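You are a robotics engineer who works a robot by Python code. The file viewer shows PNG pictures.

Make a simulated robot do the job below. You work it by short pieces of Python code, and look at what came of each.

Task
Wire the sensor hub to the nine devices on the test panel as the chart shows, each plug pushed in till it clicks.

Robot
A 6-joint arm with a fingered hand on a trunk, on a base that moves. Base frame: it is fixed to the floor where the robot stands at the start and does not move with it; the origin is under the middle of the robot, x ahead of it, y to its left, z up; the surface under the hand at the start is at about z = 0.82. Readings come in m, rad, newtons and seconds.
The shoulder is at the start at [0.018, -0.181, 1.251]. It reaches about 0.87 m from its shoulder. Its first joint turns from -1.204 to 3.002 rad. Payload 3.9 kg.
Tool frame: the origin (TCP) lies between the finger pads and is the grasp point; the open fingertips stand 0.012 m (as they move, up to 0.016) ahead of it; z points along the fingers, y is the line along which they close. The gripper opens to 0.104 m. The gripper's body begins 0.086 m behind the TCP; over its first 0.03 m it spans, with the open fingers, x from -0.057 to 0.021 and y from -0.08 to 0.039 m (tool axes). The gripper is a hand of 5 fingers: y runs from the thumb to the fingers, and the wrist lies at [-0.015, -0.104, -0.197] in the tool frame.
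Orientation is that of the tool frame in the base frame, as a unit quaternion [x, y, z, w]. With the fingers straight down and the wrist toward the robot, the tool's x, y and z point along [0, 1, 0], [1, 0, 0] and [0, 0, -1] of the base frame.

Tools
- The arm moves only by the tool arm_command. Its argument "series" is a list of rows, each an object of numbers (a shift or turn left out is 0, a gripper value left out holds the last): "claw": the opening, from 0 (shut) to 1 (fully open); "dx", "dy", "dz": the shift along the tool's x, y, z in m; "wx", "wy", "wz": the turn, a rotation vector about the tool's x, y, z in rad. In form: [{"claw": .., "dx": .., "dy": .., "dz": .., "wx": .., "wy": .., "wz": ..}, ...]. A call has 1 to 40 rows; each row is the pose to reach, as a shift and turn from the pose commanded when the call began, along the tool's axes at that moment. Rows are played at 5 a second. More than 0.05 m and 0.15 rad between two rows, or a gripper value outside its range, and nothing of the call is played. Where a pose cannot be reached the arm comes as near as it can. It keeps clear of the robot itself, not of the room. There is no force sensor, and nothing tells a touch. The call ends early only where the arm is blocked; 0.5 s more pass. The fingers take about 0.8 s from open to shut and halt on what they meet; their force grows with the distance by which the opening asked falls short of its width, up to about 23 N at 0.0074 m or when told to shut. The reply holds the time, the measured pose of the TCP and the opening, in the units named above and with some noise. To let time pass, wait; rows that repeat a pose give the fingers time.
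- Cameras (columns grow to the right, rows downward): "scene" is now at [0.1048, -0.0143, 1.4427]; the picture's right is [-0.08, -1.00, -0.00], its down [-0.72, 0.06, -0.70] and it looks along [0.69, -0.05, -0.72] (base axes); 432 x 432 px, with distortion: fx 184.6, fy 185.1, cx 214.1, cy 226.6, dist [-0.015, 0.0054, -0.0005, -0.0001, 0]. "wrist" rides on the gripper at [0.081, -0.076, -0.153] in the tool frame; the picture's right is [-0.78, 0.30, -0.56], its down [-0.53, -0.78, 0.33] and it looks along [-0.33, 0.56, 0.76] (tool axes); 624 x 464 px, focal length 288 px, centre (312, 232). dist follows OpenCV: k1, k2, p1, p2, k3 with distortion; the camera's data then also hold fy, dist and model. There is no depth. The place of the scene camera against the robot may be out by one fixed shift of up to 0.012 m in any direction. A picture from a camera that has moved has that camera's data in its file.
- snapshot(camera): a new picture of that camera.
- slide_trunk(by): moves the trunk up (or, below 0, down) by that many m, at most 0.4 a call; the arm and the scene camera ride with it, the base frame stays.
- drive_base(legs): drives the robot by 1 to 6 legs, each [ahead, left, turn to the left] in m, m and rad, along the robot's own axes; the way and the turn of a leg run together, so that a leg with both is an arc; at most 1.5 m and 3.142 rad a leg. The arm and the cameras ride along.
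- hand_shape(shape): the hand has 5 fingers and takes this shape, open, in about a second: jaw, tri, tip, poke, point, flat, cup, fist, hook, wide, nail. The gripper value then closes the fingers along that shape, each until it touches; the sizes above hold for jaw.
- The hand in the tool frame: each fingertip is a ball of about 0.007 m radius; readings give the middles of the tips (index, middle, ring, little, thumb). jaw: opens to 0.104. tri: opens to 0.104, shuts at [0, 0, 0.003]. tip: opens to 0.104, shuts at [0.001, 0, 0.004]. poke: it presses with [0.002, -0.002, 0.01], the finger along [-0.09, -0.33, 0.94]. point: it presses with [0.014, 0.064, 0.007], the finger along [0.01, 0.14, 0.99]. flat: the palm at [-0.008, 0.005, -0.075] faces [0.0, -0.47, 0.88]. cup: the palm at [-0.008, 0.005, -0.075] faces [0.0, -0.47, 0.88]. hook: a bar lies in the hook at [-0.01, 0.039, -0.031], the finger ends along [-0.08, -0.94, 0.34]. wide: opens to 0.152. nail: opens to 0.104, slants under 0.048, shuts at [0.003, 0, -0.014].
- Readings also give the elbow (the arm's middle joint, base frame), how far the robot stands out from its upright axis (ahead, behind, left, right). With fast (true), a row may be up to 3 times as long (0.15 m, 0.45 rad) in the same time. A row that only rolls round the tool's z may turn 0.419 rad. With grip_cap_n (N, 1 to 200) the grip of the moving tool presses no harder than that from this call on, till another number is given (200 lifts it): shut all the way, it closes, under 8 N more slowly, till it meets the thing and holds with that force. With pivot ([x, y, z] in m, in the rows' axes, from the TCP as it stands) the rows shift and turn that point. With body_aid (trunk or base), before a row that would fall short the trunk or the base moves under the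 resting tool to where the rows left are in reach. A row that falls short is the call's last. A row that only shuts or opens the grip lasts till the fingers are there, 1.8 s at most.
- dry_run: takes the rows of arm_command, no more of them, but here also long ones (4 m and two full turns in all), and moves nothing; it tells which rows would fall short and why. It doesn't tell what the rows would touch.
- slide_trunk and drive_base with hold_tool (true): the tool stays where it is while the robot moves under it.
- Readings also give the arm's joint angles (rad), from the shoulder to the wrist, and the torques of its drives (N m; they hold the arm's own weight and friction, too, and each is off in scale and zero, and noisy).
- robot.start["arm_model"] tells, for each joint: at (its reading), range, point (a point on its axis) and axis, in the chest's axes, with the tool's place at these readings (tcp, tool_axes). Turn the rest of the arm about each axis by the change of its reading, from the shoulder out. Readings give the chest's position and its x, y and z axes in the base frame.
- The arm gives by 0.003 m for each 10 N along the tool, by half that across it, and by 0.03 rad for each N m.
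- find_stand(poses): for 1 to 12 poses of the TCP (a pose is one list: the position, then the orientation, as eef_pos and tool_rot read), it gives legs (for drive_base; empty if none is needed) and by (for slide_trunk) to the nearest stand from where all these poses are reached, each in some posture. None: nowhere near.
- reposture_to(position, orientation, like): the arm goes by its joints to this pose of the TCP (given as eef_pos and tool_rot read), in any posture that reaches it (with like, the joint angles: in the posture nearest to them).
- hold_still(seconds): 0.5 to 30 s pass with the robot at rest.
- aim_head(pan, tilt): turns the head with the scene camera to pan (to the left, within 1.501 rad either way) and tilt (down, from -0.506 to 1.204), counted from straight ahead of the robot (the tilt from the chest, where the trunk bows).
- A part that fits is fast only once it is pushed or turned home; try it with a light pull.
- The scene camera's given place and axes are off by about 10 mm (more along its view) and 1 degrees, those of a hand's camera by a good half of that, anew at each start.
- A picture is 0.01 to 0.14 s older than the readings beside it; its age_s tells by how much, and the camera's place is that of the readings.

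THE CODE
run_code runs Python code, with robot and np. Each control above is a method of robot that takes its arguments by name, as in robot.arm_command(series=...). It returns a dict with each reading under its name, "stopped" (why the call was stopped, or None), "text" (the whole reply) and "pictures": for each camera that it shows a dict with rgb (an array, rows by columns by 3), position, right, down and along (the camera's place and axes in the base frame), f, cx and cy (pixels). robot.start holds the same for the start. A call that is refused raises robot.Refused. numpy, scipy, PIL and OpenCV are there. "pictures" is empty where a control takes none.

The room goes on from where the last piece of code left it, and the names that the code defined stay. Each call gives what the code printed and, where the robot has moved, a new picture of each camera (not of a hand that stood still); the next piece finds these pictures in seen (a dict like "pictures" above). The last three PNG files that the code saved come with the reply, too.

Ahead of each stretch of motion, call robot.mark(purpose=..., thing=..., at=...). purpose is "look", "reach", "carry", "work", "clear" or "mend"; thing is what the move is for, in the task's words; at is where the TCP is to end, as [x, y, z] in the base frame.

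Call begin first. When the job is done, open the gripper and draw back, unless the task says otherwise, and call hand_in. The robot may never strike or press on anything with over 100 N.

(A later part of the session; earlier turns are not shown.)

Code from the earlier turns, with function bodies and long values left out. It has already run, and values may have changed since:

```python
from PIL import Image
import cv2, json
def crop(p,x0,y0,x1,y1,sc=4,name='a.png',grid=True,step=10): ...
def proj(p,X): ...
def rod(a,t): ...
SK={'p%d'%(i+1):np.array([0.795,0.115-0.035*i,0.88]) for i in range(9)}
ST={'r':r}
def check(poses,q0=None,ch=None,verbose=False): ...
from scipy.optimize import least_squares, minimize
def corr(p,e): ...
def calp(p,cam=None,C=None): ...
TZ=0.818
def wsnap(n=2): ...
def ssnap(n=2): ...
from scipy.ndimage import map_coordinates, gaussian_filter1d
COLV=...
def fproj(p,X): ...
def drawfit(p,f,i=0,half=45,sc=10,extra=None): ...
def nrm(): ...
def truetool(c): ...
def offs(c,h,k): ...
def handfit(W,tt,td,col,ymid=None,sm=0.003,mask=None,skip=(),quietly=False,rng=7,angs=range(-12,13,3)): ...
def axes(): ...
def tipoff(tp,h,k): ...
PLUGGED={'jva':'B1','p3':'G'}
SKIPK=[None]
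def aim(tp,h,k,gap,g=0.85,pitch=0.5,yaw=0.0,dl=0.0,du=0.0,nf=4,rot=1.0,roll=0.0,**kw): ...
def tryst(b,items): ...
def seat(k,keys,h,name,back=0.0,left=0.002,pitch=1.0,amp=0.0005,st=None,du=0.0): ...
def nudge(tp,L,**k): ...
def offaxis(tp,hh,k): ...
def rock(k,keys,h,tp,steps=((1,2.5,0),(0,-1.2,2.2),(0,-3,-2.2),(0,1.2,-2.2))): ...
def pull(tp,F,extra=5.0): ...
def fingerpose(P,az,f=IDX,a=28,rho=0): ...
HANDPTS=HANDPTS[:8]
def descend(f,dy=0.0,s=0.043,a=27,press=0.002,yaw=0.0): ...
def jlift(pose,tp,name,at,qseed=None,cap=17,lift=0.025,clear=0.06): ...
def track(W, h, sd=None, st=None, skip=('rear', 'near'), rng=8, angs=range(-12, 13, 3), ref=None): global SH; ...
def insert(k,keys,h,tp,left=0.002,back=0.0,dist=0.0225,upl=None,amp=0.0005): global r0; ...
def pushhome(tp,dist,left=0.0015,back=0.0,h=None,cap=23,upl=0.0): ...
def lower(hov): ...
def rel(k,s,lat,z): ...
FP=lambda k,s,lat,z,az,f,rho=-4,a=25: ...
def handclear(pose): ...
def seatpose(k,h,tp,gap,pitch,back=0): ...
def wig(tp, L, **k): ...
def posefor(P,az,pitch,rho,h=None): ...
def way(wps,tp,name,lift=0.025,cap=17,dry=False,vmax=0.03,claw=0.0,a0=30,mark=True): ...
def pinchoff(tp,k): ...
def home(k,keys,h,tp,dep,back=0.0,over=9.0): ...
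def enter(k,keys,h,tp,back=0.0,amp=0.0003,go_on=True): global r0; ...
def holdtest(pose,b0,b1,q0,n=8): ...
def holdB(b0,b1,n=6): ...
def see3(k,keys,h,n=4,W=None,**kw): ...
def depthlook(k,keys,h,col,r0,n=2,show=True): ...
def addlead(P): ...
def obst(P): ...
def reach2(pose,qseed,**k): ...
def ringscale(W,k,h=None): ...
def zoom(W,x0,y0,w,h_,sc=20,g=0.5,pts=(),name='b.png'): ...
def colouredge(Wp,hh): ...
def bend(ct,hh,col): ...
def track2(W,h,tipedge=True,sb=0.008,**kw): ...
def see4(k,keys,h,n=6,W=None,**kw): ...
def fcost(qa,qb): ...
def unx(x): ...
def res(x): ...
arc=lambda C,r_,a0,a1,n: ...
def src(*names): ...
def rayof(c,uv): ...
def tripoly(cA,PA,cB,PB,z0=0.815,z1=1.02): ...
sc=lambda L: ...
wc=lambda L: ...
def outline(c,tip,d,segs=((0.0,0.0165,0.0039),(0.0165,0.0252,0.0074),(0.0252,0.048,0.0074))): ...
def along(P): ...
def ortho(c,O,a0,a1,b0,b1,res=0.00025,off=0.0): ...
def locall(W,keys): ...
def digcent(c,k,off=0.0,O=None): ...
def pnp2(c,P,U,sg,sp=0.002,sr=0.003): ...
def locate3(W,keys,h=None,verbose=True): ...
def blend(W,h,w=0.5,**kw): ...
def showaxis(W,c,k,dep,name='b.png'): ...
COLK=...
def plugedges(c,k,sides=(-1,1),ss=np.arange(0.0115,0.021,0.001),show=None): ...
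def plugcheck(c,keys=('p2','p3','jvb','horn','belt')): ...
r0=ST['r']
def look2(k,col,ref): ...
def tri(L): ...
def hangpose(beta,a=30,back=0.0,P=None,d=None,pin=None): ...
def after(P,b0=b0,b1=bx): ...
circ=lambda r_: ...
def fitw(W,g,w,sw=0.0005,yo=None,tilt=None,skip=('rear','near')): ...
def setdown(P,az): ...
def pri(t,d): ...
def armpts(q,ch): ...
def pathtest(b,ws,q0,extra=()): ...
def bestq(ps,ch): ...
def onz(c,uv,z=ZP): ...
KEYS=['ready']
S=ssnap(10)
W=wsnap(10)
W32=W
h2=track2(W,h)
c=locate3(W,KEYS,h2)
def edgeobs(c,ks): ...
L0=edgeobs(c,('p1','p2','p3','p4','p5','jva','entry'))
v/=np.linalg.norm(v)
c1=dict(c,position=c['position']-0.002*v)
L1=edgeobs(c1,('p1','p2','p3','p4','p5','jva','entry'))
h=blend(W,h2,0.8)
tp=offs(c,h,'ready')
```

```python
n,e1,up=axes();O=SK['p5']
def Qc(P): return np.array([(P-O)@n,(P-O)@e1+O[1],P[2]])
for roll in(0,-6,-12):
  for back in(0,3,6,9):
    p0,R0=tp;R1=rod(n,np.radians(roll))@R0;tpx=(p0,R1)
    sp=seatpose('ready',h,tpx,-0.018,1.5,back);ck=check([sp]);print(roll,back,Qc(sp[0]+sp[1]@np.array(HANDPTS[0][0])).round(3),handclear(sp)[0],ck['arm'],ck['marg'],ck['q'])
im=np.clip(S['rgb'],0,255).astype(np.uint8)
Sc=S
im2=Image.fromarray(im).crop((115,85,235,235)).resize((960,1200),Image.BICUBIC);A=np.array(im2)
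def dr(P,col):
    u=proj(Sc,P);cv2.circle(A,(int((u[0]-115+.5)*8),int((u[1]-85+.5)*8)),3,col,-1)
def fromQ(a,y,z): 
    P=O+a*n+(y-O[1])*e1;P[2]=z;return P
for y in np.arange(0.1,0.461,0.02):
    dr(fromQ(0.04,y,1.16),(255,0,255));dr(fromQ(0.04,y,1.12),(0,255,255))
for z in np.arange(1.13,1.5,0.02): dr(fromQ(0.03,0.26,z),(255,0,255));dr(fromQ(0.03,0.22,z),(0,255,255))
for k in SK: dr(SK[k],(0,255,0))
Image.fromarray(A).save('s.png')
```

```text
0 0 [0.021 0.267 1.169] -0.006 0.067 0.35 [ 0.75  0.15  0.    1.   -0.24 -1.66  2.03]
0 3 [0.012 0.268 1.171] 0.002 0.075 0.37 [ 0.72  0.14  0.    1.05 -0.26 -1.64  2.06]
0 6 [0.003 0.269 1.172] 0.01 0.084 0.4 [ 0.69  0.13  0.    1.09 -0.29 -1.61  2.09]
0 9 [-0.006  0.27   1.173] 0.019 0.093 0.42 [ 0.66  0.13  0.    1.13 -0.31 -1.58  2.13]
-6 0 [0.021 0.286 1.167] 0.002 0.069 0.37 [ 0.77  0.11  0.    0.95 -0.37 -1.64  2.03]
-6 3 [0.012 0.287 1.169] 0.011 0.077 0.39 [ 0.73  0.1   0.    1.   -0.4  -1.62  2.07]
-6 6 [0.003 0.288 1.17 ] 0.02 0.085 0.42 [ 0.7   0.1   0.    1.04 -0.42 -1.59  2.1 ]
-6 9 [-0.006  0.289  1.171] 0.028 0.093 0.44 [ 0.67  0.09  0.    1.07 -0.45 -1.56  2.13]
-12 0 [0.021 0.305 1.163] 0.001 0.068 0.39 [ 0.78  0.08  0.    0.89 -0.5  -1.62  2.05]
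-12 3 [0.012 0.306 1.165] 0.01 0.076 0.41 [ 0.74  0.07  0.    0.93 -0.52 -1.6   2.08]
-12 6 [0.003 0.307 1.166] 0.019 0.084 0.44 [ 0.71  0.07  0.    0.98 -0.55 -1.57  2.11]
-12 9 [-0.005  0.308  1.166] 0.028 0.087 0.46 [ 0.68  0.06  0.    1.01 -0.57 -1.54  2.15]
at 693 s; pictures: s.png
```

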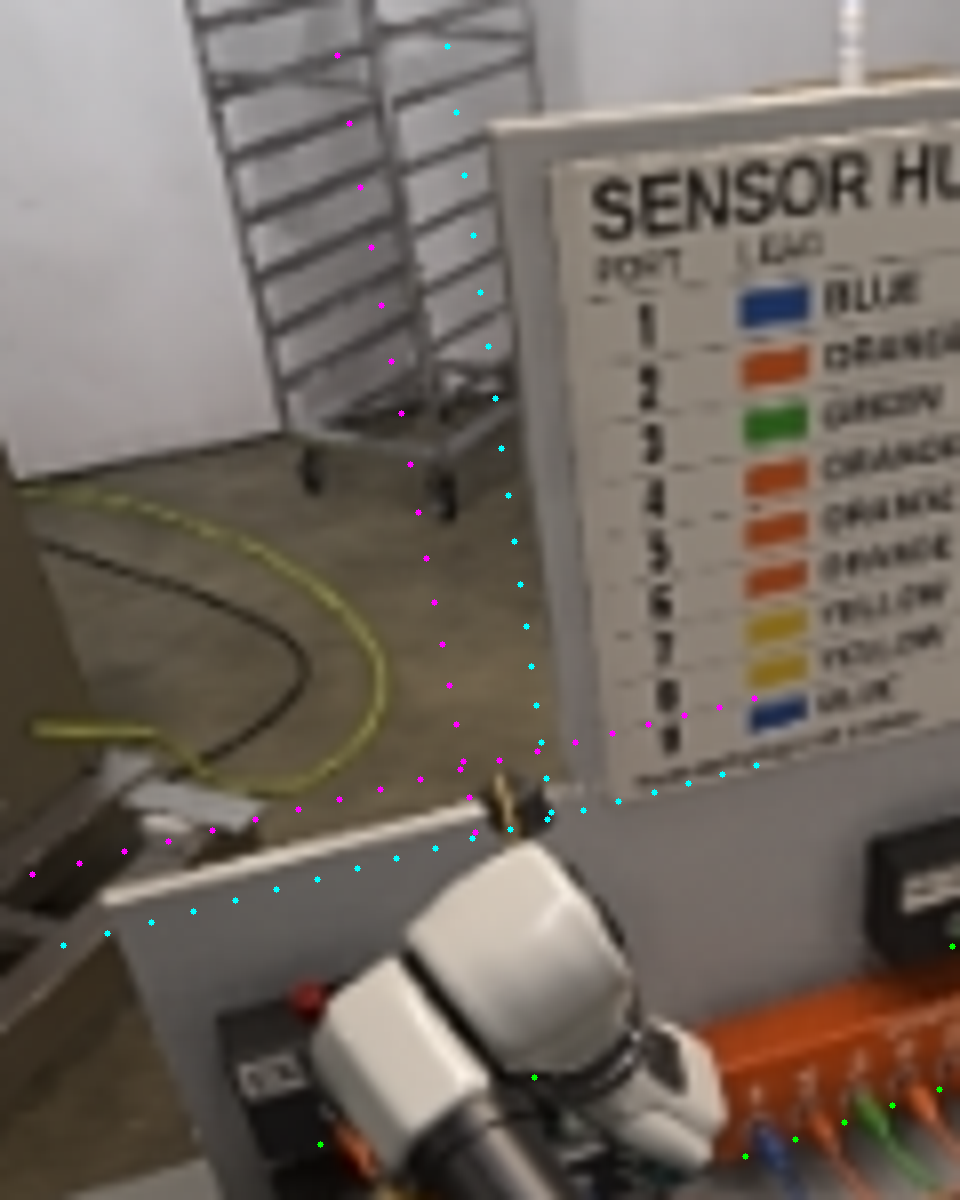

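```python
def obst0(P):
    P=np.atleast_2d(P);n,e1,up=axes();O=SK['p5'];Q=np.c_[(P-O)@n,(P-O)@e1+O[1],P[:,2]]
    def box(lo,hi,X=Q):
        d=np.maximum(np.maximum(np.array(lo)-X,X-np.array(hi)),0);return np.linalg.norm(d,axis=1)
    D=[box((0.355,-0.62,TZ-0.04),(1,0.58,TZ),P),box((-0.001,-0.19,0.83),(0.1,0.165,0.928)),box((0.04,-0.49,TZ),(0.1,0.46,1.15)),box((0.03,-0.31,1.13),(0.1,0.235,1.55)),box((0.0,-0.425,1.03),(0.1,-0.38,1.11))]
    for k,s in SK.items():
        if k[0]!='p': D.append(box((-0.001,s[1]-0.052,s[2]-0.024),(0.1,s[1]+0.052,s[2]+0.052)))
        if k in PLUGGED and k!=SKIPK[0]:
            t=np.clip(Q[:,0],-0.035,0);D.append(np.linalg.norm(Q-np.c_[t,np.full(len(Q),s[1]),np.full(len(Q),s[2])],axis=1)-0.0073)
    return np.min(D,0)
print(check([seatpose('ready',h,tp,-0.018,2,5)]))
h32=dict(h)
robot.mark(purpose='carry',thing='orange plug of the port 6 lead, to the ready eye',at=(tp[0]+0.028*nrm()).tolist())
aim(tp,h,'ready',0.005,g=0.97,pitch=2.0,du=0.0003,nf=5)
W=wsnap(10);W5=W
a=crop(W32,250,230,360,300,sc=10,name=None);b=crop(W,250,230,360,300,sc=10,name=None)
Image.fromarray(np.vstack([a,b])).save('b.png')
hh=track2(W,h,tipedge=False);c=locate3(W,KEYS,hh);offs(c,hh,'ready');tp=offs(c,h,'ready')
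Image.fromarray(drawfit(hh['cW'],hh,0,55,9,extra=[proj(c,SK['ready'])])).save('a.png')
plugcheck(c,('p1','p2','p3','jva','entry'))
```

```text
{'ok': True, 'marg': np.float64(0.39), 'step': np.float64(0.34), 'arm': np.float64(0.086), 'hand': np.float64(0.016), 'q': array([ 0.69,  0.14,  0.  ,  1.09, -0.28, -1.61,  2.09])}
min hand clear 0.029 seated 0.009
go n=6 err mm [-0.4 -2.6 -1.3] rot [ 2. -2. -7.] t 694.6 stop None p [0.7452, 0.2649, 0.9725] gap 0.0074 q [0.661, 0.131, 0.0, 1.18, -0.255, -1.738, 2.032] base [0.0895, 0.43, 0.308]
  tips [0.0027, 0.0101, -0.0144] [0.0011, -0.0127, -0.0156]
track tip [37.1 -4.8 -2.6] s 37.4 axis-tips [ 0.3  1.2 -0.3] yaw -7.4 tilt 20.0 n 43 rms 0.27 sd [0.58 0.65 1.05]
   tip off ref plane: free -1.7 used -1.5 (tip edges 0)
  with bend -8.0 (sd 0.04, bias 1.0) tip [37.1 -4.9 -2.7] s 37.4 axis-tips [ 0.3  1.2 -0.3] yaw -7.4 tilt 20.0 n 43 rms 0.29 sd [0.19 0.22 0.37]
NO RINGS
tip vs ready: gap 5.4 left 0.6 up -2.4 | axis yaw -0.9 pitch -1.3
tip vs ready: gap 5.0 left 1.1 up -0.1 | axis yaw -0.4 pitch 1.9
p1 top 1.84 mid 1.37 | p2 top 1.67 mid 1.03 | p3 top 1.65 mid 0.93 | jva top 2.22 mid 1.73 | entry top 2.01 mid 1.91 |
at 695 s; pictures: scene, wrist, b.png, a.png
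```

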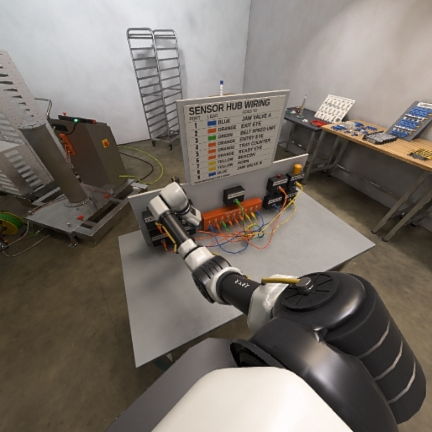

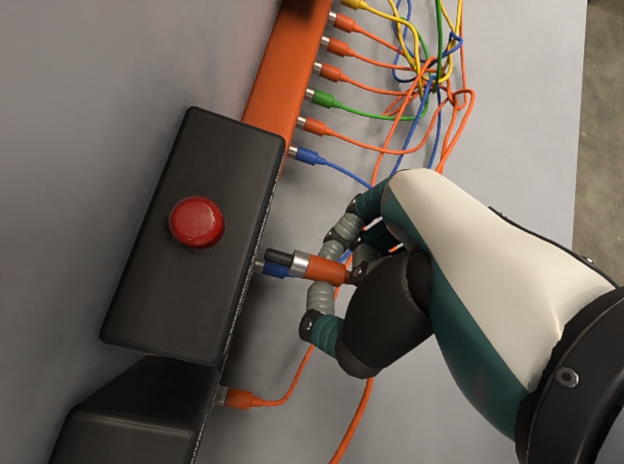

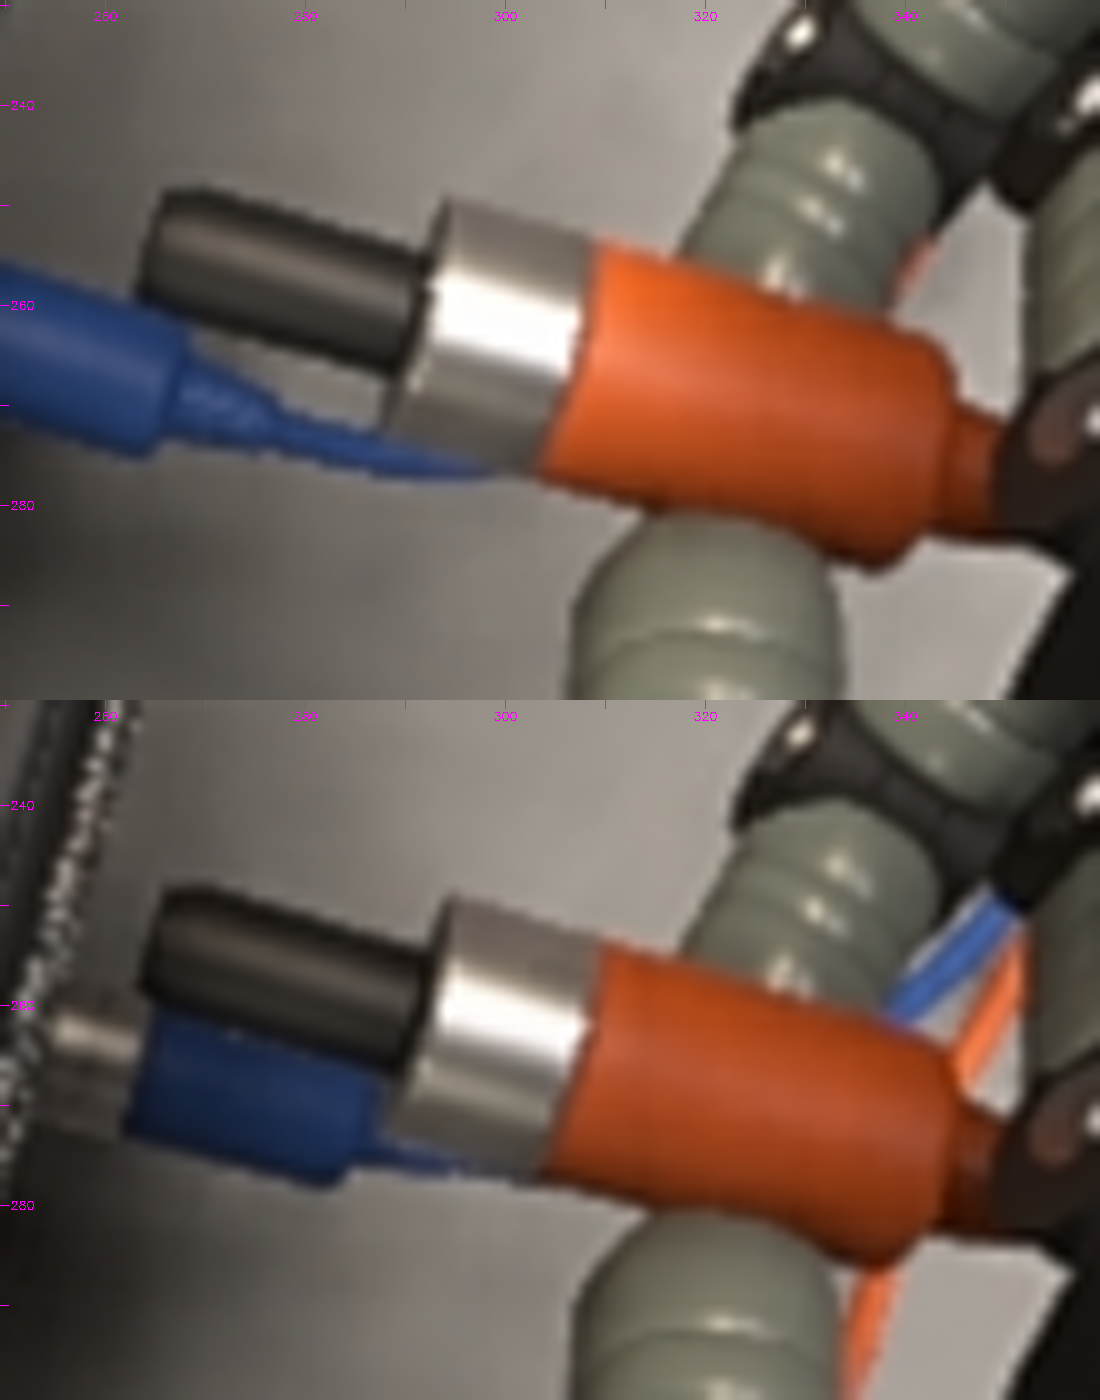

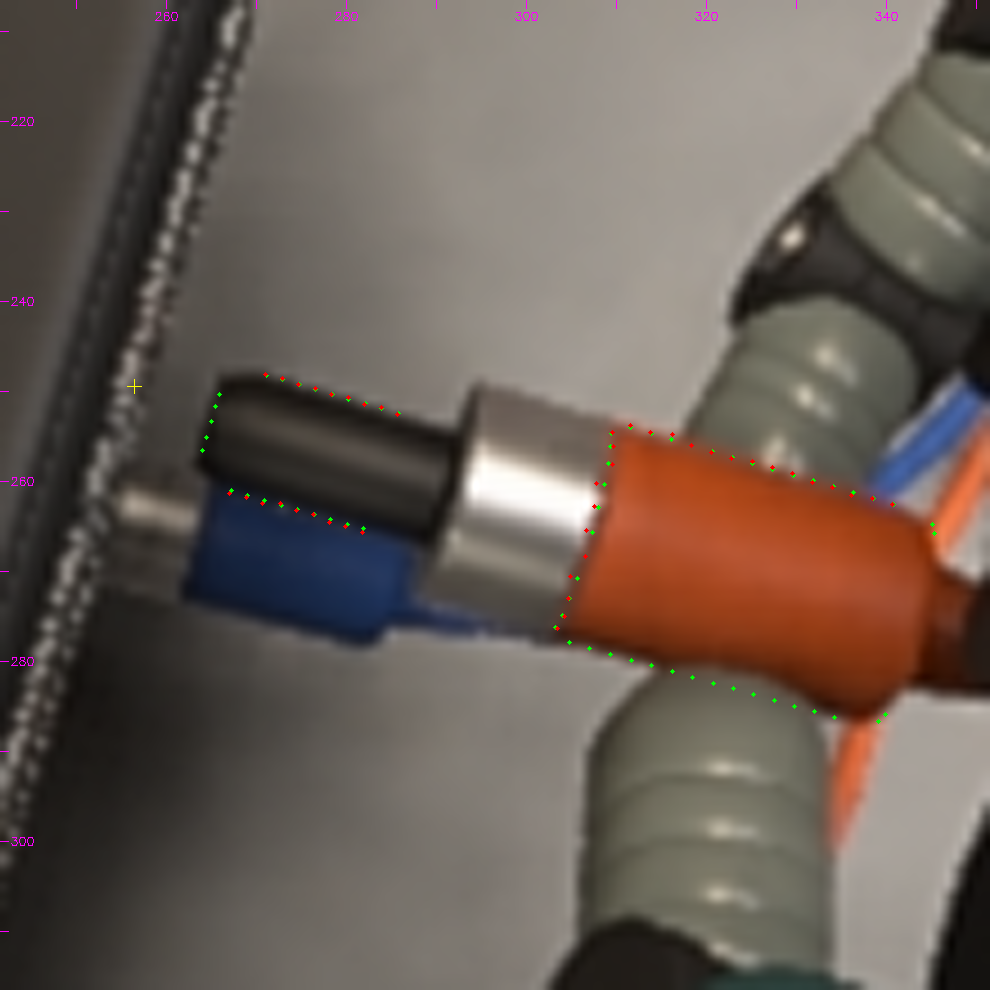

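```python
c32=locate3(W32,KEYS,h2,verbose=False)
n,e1,up=axes();S0=SK['ready']
def lineoff(c,P,sgn,colv=None,rng=4.0):
    # P: points on a line along n; offset (px) of the strongest edge across it (toward +e1)
    Y=c['rgb'].astype(float)@(np.ones(3)/3 if colv is None else colv);o=[]
    for X in P:
        a=fproj(c,np.array([X,X+0.001*n,X+0.001*e1]));t_=(a[1]-a[0])/np.linalg.norm(a[1]-a[0]);N=np.array([-t_[1],t_[0]]);N*=np.sign(N@(a[2]-a[0]));t=np.arange(-rng,rng+.01,0.1)
        pr=map_coordinates(Y,(a[0]+np.outer(t,N)).T[::-1],order=3);gr=sgn*np.gradient(pr);i=gr.argmax();lo,hi=max(0,i-12),min(len(t),i+13);w=np.maximum(gr[lo:hi]-0.4*gr[i],0);x=(t[lo:hi]*w).sum()/w.sum()
        o.append((x,gr[i]*10,*(a[0]+N*x),*N))
    return np.array(o)
for nm,uv in(('right edge',[(150,93),(200,110)]),('left edge',[(40,314),(110,332)]),('lamp',[(109,192)])):
    for u in uv:
        for z in(0.048,0.052):
            X=onz(c32,np.array(u,float),S0[2]+z) if nm!='lamp' else onz(c32,np.array(u,float),S0[2]+z+0.02);print(nm,z,(np.array([(X-S0)@n,(X-S0)@e1,X[2]-S0[2]])*1e3).round(1))
print(c32['position'],calp(W5)['position'])
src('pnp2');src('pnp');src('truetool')
```

```text
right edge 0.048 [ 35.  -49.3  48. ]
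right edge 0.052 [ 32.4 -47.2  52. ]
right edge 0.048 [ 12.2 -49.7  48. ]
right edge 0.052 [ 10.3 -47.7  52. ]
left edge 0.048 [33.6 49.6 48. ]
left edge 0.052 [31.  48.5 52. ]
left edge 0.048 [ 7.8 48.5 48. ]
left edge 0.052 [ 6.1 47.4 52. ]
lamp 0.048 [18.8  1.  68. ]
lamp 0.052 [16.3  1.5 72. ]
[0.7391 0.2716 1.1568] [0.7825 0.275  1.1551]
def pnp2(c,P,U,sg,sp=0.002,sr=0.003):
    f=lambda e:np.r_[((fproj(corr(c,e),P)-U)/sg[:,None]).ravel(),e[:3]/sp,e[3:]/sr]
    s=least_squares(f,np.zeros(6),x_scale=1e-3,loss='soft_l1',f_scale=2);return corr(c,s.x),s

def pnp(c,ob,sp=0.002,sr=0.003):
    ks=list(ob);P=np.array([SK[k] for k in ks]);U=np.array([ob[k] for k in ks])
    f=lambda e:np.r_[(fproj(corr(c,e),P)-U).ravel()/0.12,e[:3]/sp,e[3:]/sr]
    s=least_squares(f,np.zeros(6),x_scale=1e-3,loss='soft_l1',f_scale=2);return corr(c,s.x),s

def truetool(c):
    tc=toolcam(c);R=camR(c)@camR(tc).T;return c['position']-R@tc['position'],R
at 695 s; pictures: none, as the robot has not moved
```

```python
def seg(S,a0,a1,y,z,m=10): return np.array([S+a*n+y*e1+z*up for a in np.linspace(a0,a1,m)])
def lampc(c,X0):
    R_=c['rgb'].astype(float);Y=R_[...,0]-0.5*(R_[...,1]+R_[...,2]);a=fproj(c,X0[None])[0];pts=[]
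    for th in np.radians(np.arange(0,360,10)):
        N=np.array([np.cos(th),np.sin(th)]);t=np.arange(18,36,0.1);pr=map_coordinates(Y,(a+np.outer(t,N)).T[::-1],order=3);gr=-np.gradient(pr);i=gr.argmax();lo,hi=max(0,i-15),min(len(t),i+16);w=np.maximum(gr[lo:hi]-0.4*gr[i],0);pts.append(a+N*(t[lo:hi]*w).sum()/w.sum())
    return np.array(pts)
FE=[('boxR',seg(S0,0.008,0.033,-0.0483,0.050),-1,None),('boxL',seg(S0,0.024,0.036,0.049,0.050),1,None),('lampR',seg(S0,0.0165,0.0195,-0.009,0.068,4),1,COLV['orange']),('lampL',seg(S0,0.0165,0.0195,0.0105,0.068,4),-1,COLV['orange'])]
for k in('p1','p2','p3','p4','p5','entry'):
    v=SK[k]-c32['position'];e=np.cross(n,v);e/=np.linalg.norm(e);e*=np.sign(e@e1)
    FE.append((k+'R',np.array([SK[k]-s*n-0.0074*e for s in np.arange(0.0115,0.021,0.001)]),1,COLV[COLK[k]]))
    if k=='entry': FE.append((k+'L',np.array([SK[k]-s*n+0.0074*e for s in np.arange(0.0115,0.021,0.001)]),-1,COLV[COLK[k]]))
REF={}
for nm,P,sg,cv_ in FE:
    a=lineoff(c32,P,sg,cv_);b=lineoff(calp(W5),P,sg,cv_);REF[nm]=a[:,0].mean()
    print(nm,'32: %.2f (sd %.2f, con %.0f)'%(a[:,0].mean(),a[:,0].std(),a[:,1].mean()),'5: %.2f (sd %.2f, con %.0f)'%(b[:,0].mean(),b[:,0].std(),b[:,1].mean()),'diff %.2f'%(b[:,0].mean()-a[:,0].mean()))
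A_=[]
for cc,Wx in((c32,W32),(calp(W5),W5)):
    im=cv2.resize(np.clip(Wx['rgb'],0,255).astype(np.uint8),None,fx=2,fy=2,interpolation=cv2.INTER_CUBIC)
    for nm,P,sg,cv_ in FE:
        for u in lineoff(cc,P,sg,cv_)[:,2:4]: cv2.circle(im,(int(u[0]*2+1),int(u[1]*2+1)),1,(0,255,255),-1)
    A_.append(im[:,:760])
Image.fromarray(np.hstack(A_)).save('b.png')
```

```text
boxR 32: -0.02 (sd 0.08, con 51) 5: 3.84 (sd 0.04, con 40) diff 3.86
boxL 32: 0.21 (sd 0.12, con 17) 5: 1.91 (sd 1.36, con 4) diff 1.69
lampR 32: 3.56 (sd 0.06, con 27) 5: 0.41 (sd 2.71, con 1) diff -3.15
lampL 32: -3.11 (sd 0.19, con 20) 5: 0.36 (sd 1.85, con 15) diff 3.48
p1R 32: -0.24 (sd 0.05, con 27) 5: 1.97 (sd 0.05, con 26) diff 2.21
p2R 32: -0.42 (sd 0.03, con 47) 5: 1.69 (sd 0.04, con 46) diff 2.11
p3R 32: -0.43 (sd 0.08, con 26) 5: 1.66 (sd 0.05, con 23) diff 2.09
p4R 32: -0.60 (sd 0.04, con 46) 5: 1.51 (sd 0.06, con 44) diff 2.11
p5R 32: -0.65 (sd 0.05, con 48) 5: 1.42 (sd 0.05, con 44) diff 2.07
entryR 32: -0.01 (sd 0.07, con 27) 5: 2.36 (sd 0.11, con 20) diff 2.37
entryL 32: -0.44 (sd 0.05, con 30) 5: 1.98 (sd 0.10, con 22) diff 2.42
at 695 s; pictures: b.png
```

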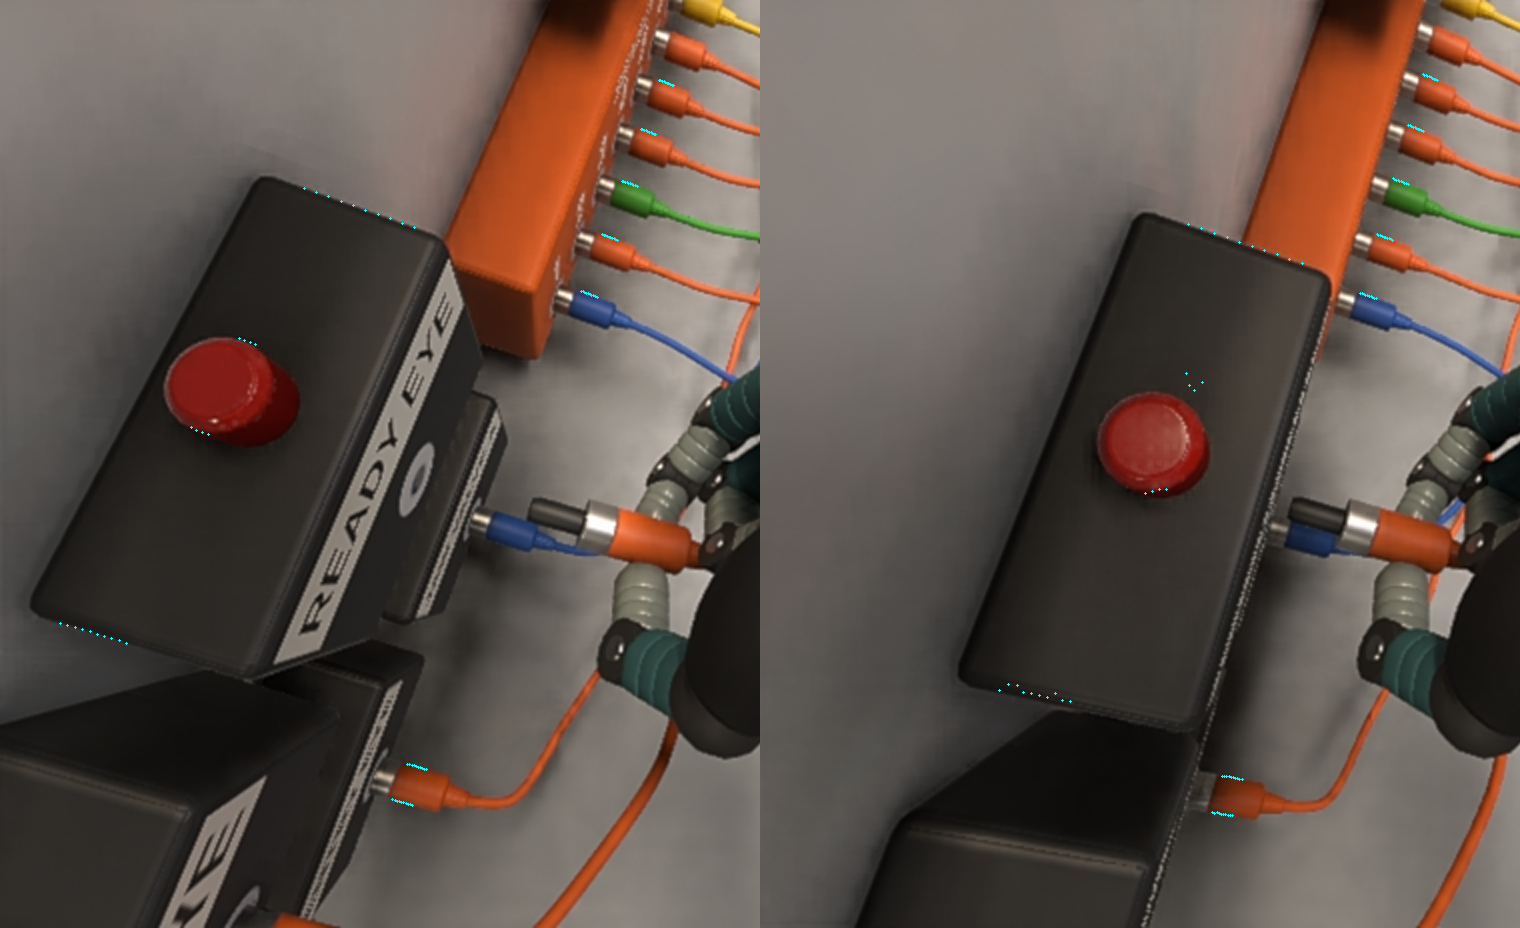

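```python
FE=[f for f in FE if not f[0].startswith('lamp')]
FE+=[('lampR',seg(S0,0.0165,0.0195,-0.0074,0.068,4),1,COLV['orange']),('lampL',seg(S0,0.0145,0.0175,0.0091,0.068,4),-1,COLV['orange'])]
for nm,P,sg,cv_ in FE: REF[nm]=lineoff(c32,P,sg,cv_)[:,0].mean()
def edgeloc(Wx,use=None,c0=None,verbose=True):
    base=calp(Wx);c=c0 or base
    for rep in range(4):
        ob=[]
        for nm,P,sg,cv_ in FE:
            if nm.startswith('lamp') or (use and nm not in use): continue
            uv=fproj(c,P)
            if uv.min()<6 or uv[:,1].max()>457: continue
            o=lineoff(c,P,sg,cv_,rng=6.0 if rep<2 else 3.0)
            if o[:,1].mean()>8 and o[:,0].std()<0.4: ob.append((nm,P,o))
        def f(e):
            cc=corr(base,e);return np.r_[[(((o[:,2:4]-fproj(cc,P))*o[:,4:6]).sum(1).mean()-REF[nm])/0.08 for nm,P,o in ob],e[:3]/0.002,e[3:]/0.003]
        s=least_squares(f,np.zeros(6),x_scale=1e-3,loss='soft_l1',f_scale=2);c=corr(base,s.x)
    c['ob']={x[0]:0 for x in ob}
    if verbose:
        print('edges',{x[0]:round(float(r*0.08),2) for x,r in zip(ob,s.fun)},'e',(s.x*1e3).round(1),'sd',(np.sqrt(np.diag(np.linalg.inv(s.jac.T@s.jac)))*1e3).round(2))
        print('  lamp check',[round(lineoff(c,P,sg,cv_)[:,0].mean()-REF[nm],2) for nm,P,sg,cv_ in FE if nm.startswith('lamp')])
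    return c
c=edgeloc(W5)
offs(c,h,'ready');offs(c,hh,'ready')
gt5=track(W5,h,st=0.006);offs(c,gt5,'ready')
gf5=handfit(W5,gt5['tip'],gt5['d'],'orange');offs(c,gf5,'ready')
Image.fromarray(drawfit(gt5['cW'],gt5,0,55,9,extra=[proj(c,SK['ready'])])).save('a.png')
```

```text
edges {'boxR': -0.02, 'boxL': 0.0, 'p1R': 0.11, 'p2R': 0.02, 'p3R': -0.01, 'p4R': -0.0, 'p5R': -0.05, 'entryR': -0.0, 'entryL': -0.01} e [ 0.5 -1.7 -0.1  1.3  1.2 -1.6] sd [1.93 0.58 0.32 0.52 1.75 2.63]
  lamp check [np.float64(1.91), np.float64(-3.4)]
tip vs ready: gap 5.1 left -0.8 up 0.4 | axis yaw -0.3 pitch 1.8
tip vs ready: gap 5.5 left -1.3 up -1.9 | axis yaw -0.8 pitch -1.4
track tip [37.8 -5.6 -3.8] s 37.8 axis-tips [ 0.3  1.2 -0.4] yaw -8.4 tilt 18.0 n 48 rms 0.26 sd [0.12 0.18 0.32]
   tip off ref plane: free -2.9 used -2.9 (tip edges 5)
tip vs ready: gap 5.1 left -1.1 up -0.5 | axis yaw -0.6 pitch 0.7
in hand tip [37.9 -6.1 -4.9] mid [  3.2  -2.7 -20. ] yaw -5.2 tilt 23.5 n 49 rms 0.23 sd 0.42
tip vs ready: gap 5.2 left -1.0 up 0.7 | axis yaw -1.6 pitch -5.4
at 695 s; pictures: a.png
```

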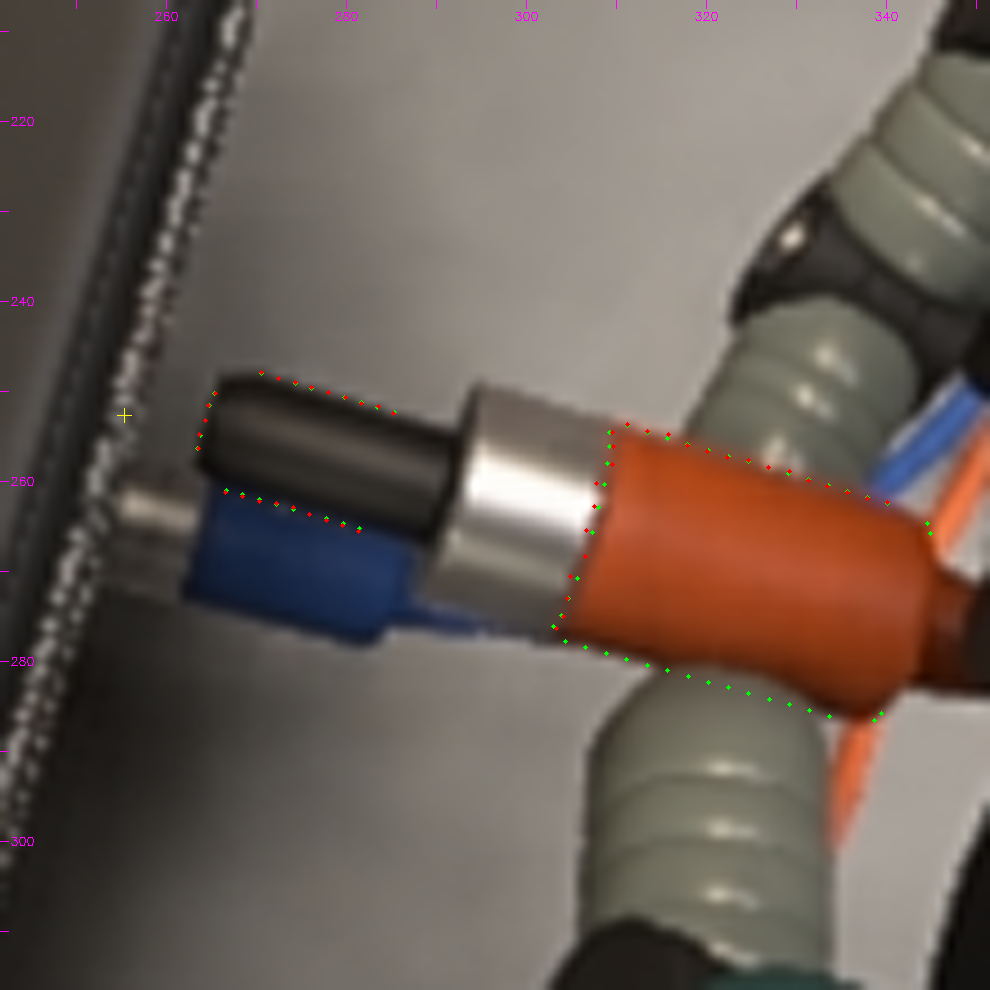

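```python
def lineoff(c,P,sgn,colv=None,rng=4.0):
    Y=c['rgb'].astype(float)@(np.ones(3)/3 if colv is None else colv);o=[];al=(P[-1]-P[0])/np.linalg.norm(P[-1]-P[0]);ac=e1 if abs(al@n)>0.7 else n
    for X in P:
        a=fproj(c,np.array([X,X+0.001*al,X+0.001*ac]));t_=(a[1]-a[0])/np.linalg.norm(a[1]-a[0]);N=np.array([-t_[1],t_[0]]);N*=np.sign(N@(a[2]-a[0]));t=np.arange(-rng,rng+.01,0.1)
        pr=map_coordinates(Y,(a[0]+np.outer(t,N)).T[::-1],order=3);gr=sgn*np.gradient(pr);i=gr.argmax();lo,hi=max(0,i-12),min(len(t),i+13);w=np.maximum(gr[lo:hi]-0.4*gr[i],0)+1e-9;x=(t[lo:hi]*w).sum()/w.sum()
        o.append((x,gr[i]*10,*(a[0]+N*x),*N))
    return np.array(o)
FE=[f for f in FE if not f[0].startswith('lamp')]
FX=[]
for k in('p1','p2','p3','p4'):
    v=c32['position']-SK[k];v-=n*(v@n);v/=np.linalg.norm(v);e=np.cross(n,v)
    FX.append((k+'F',np.array([SK[k]-0.009*n+0.0074*(v*np.cos(a)+e*np.sin(a)) for a in np.linspace(-0.5,0.5,6)]),-1,COLV[COLK[k]]))
for u in [(110,128),(45,245)]:
    X=onz(c32,np.array(u,float),S0[2]+0.050);print((np.array([(X-S0)@n,(X-S0)@e1])*1e3).round(1))
for nm,P,sg,cv_ in FX:
    a=lineoff(c32,P,sg,cv_);b=lineoff(c,P,sg,cv_)
    print(nm,'32: %.2f (sd %.2f, con %.0f)'%(a[:,0].mean(),a[:,0].std(),a[:,1].mean()),'5: %.2f (sd %.2f, con %.0f)'%(b[:,0].mean(),b[:,0].std(),b[:,1].mean()))
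for xb in(0.044,0.046,0.048):
    P=np.array([S0+xb*n+y*e1+0.050*up for y in np.linspace(-0.03,0.03,10)]);a=lineoff(c32,P,1,rng=8);b=lineoff(c,P,1,rng=8);print(xb,a[:,0].mean(),a[:,0].std(),a[:,1].mean(),b[:,0].mean(),b[:,0].std(),b[:,1].mean())
```

```text
[ 41.6 -27. ]
[42.3 25.6]
p1F 32: -0.10 (sd 0.03, con 25) 5: -0.84 (sd 0.12, con 23)
p2F 32: -0.09 (sd 0.05, con 27) 5: -0.75 (sd 0.10, con 29)
p3F 32: -0.27 (sd 0.11, con 17) 5: -1.03 (sd 0.11, con 17)
p4F 32: -0.22 (sd 0.07, con 21) 5: -1.04 (sd 0.03, con 25)
0.044 -2.7629141467846887 0.20558823188547004 27.096870238013196 -0.9845638601373038 0.027153647710673044 26.238172442678753
0.046 -7.6662220200929365 0.17681907571886657 25.039553725327778 -6.557124233006499 0.2021752511962078 26.460045132326258
0.048 -5.149413383730591 2.93718797622164 3.352306693309199 -4.962715436015962 4.085704336632409 3.681485393983177
at 695 s; pictures: none, as the robot has not moved
```

```python
FE+=FX
for nm,P,sg,cv_ in FX: REF[nm]=lineoff(c32,P,sg,cv_)[:,0].mean()
_loc3_old=locate3
def locate3(W,keys,h=None,verbose=True):
    if list(keys)==['ready']: return edgeloc(W,verbose=verbose)
    return _loc3_old(W,keys,h,verbose)
c=edgeloc(W5)
h=dict(gt5);h['tip']=gt5['tip']+[-0.00008,0.00015,0.00025];h['d']=gt5['d'];h['mid']=h['tip']-0.038*h['d'];h['rms']=gt5['rms']
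tp=offs(c,h,'ready');print(tipoff(tp,h,'ready')*1e3,pinchoff(tp,'ready'))
robot.mark(purpose='work',thing='orange plug into the ready eye',at=(tp[0]+0.021*nrm()).tolist())
W,c,tp,dep=enter('ready',KEYS,h,tp,back=5,go_on=False)
if W is not None:
    print(c['ob'].keys(),ST['r']['fingertips'][0],ST['r']['fingertips'][4],pinchoff(tp,'ready'));showaxis(W,c,'ready',dep)
```

```text
edges {'boxR': -0.02, 'boxL': 0.01, 'p1R': 0.1, 'p2R': 0.0, 'p3R': -0.01, 'p4R': 0.02, 'p5R': -0.04, 'entryR': -0.02, 'entryL': -0.01, 'p1F': -0.03, 'p2F': 0.07, 'p3F': -0.01, 'p4F': -0.03} e [-0.1 -2.  -0.2  1.2  1.2 -2.9] sd [0.46 0.15 0.1  0.49 1.63 1.19]
  lamp check []
tip vs ready: gap 4.5 left -1.2 up -0.7 | axis yaw -0.5 pitch 0.7
[ 4.5183 -1.2165 -0.747 ] [-42.8031   1.7841  -3.9829]
{'ok': True, 'marg': np.float64(0.31), 'step': np.float64(0.08), 'arm': np.float64(0.086), 'hand': np.float64(0.02), 'q': array([ 0.7 ,  0.15,  0.  ,  1.1 , -0.24, -1.7 ,  2.03])} {'ok': True, 'marg': np.float64(0.38), 'step': np.float64(0.11), 'arm': np.float64(0.084), 'hand': np.float64(0.016), 'q': array([ 0.7 ,  0.14,  0.  ,  1.08, -0.27, -1.63,  2.07])}
go n=6 err mm [ 2.  -2.7  0.7] rot [-0. -7. -4.] t 696.3 stop None p [0.7523, 0.2656, 0.9714] gap 0.0028 q [0.689, 0.129, 0.0, 1.131, -0.258, -1.716, 2.037] base [0.0894, 0.43, 0.308]
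  tips [0.0071, 0.0035, -0.0159] [0.002, -0.0073, -0.0183]
depth -8.3 | slip 11.6 yaw 8.4 | tip left -6.6 up -3.3 | rms 0.18 rings ['boxR', 'p1R', 'p2R', 'p3R', 'p4R', 'p5R', 'entryR', 'entryL', 'p1F', 'p2F', 'p4F'] | F [-0.6 -0.1  1.3]
NOT IN
dict_keys(['boxR', 'p1R', 'p2R', 'p3R', 'p4R', 'p5R', 'entryR', 'entryL', 'p1F', 'p2F', 'p4F']) [0.0071, 0.0035, -0.0159] [0.002, -0.0073, -0.0183] [-32.6852   2.523   -1.0808]
at 697 s; pictures: scene, wrist, a.png, b.png
```

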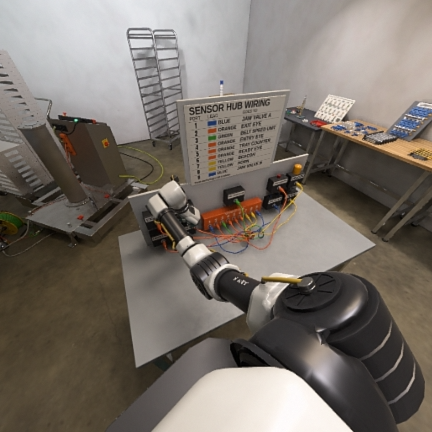

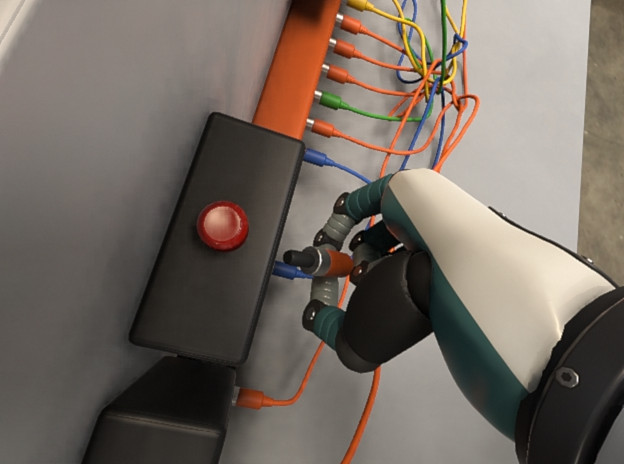

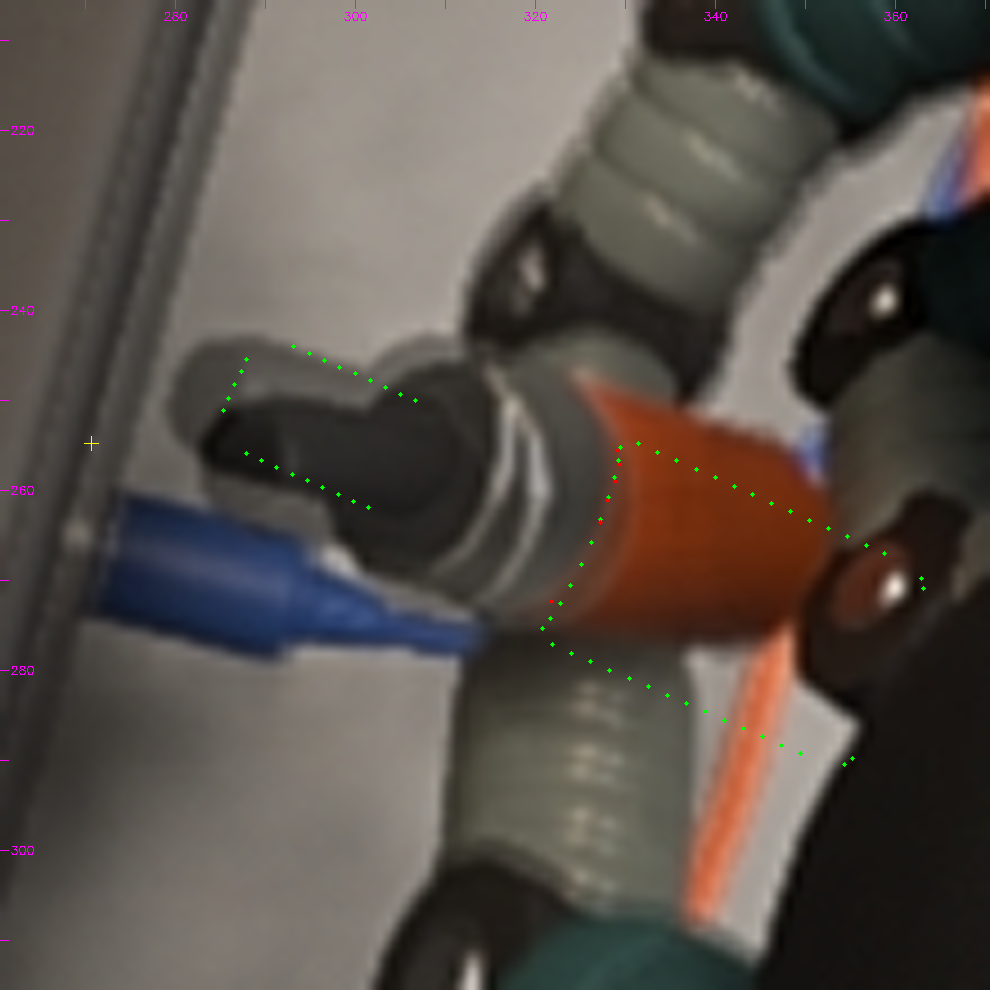

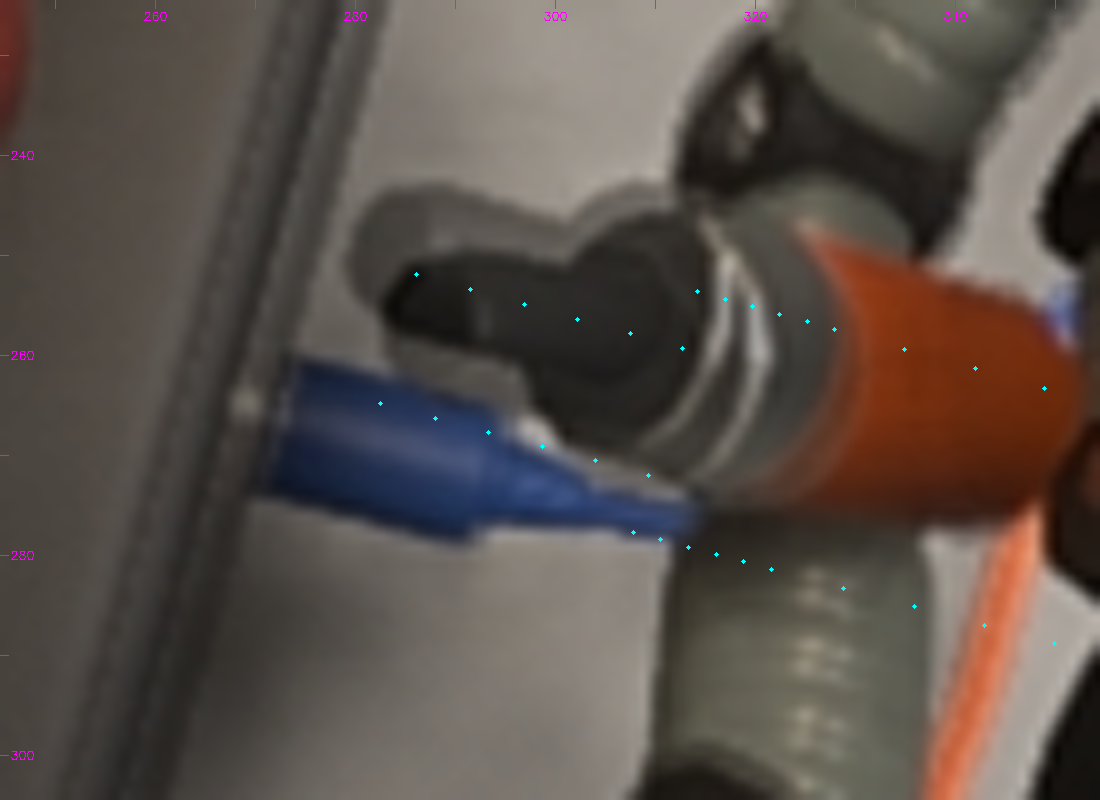

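```python
W=wsnap(6);r=W['rd'];print(r['time_s'],r['finger_gap'],r['fingertips'],r['joint torques'],r0['joint torques'])
Image.fromarray(crop(W,250,190,400,350,sc=7,name=None)).save('a.png')
S=ssnap(8)
Image.fromarray(np.clip(S['rgb'],0,255).astype(np.uint8)).crop((140,170,290,285)).resize((1200,920),Image.BICUBIC).save('s.png')
c=edgeloc(W);tp=truetool(c);print(tp[0]-SK['ready'],pinchoff(tp,'ready'))
```

```text
696.3 0.0028 [[0.0071, 0.0035, -0.0159], [-0.008, -0.002, -0.059], [-0.0258, -0.0042, -0.0653], [-0.0363, -0.0048, -0.0715], [0.002, -0.0073, -0.0183]] [18.84, 2.89, -0.12, 6.23, -1.2, 0.19, 0.08] [18.04, 2.18, -0.1, 5.94, -1.07, 0.25, 0.12]
edges {'boxR': -0.01, 'p1R': 0.09, 'p2R': 0.02, 'p3R': -0.03, 'p4R': -0.02, 'p5R': -0.01, 'entryR': -0.01, 'entryL': -0.0, 'p1F': 0.11, 'p2F': -0.09, 'p3F': -0.11, 'p4F': 0.08} e [-0.  -0.9  0.4  0.1 -0.2 -3.7] sd [0.75 0.28 0.09 0.85 2.53 1.42]
  lamp check []
[-0.0311  0.0053 -0.0148] [-32.5371   2.543   -0.7135]
at 697 s; pictures: a.png, s.png
```

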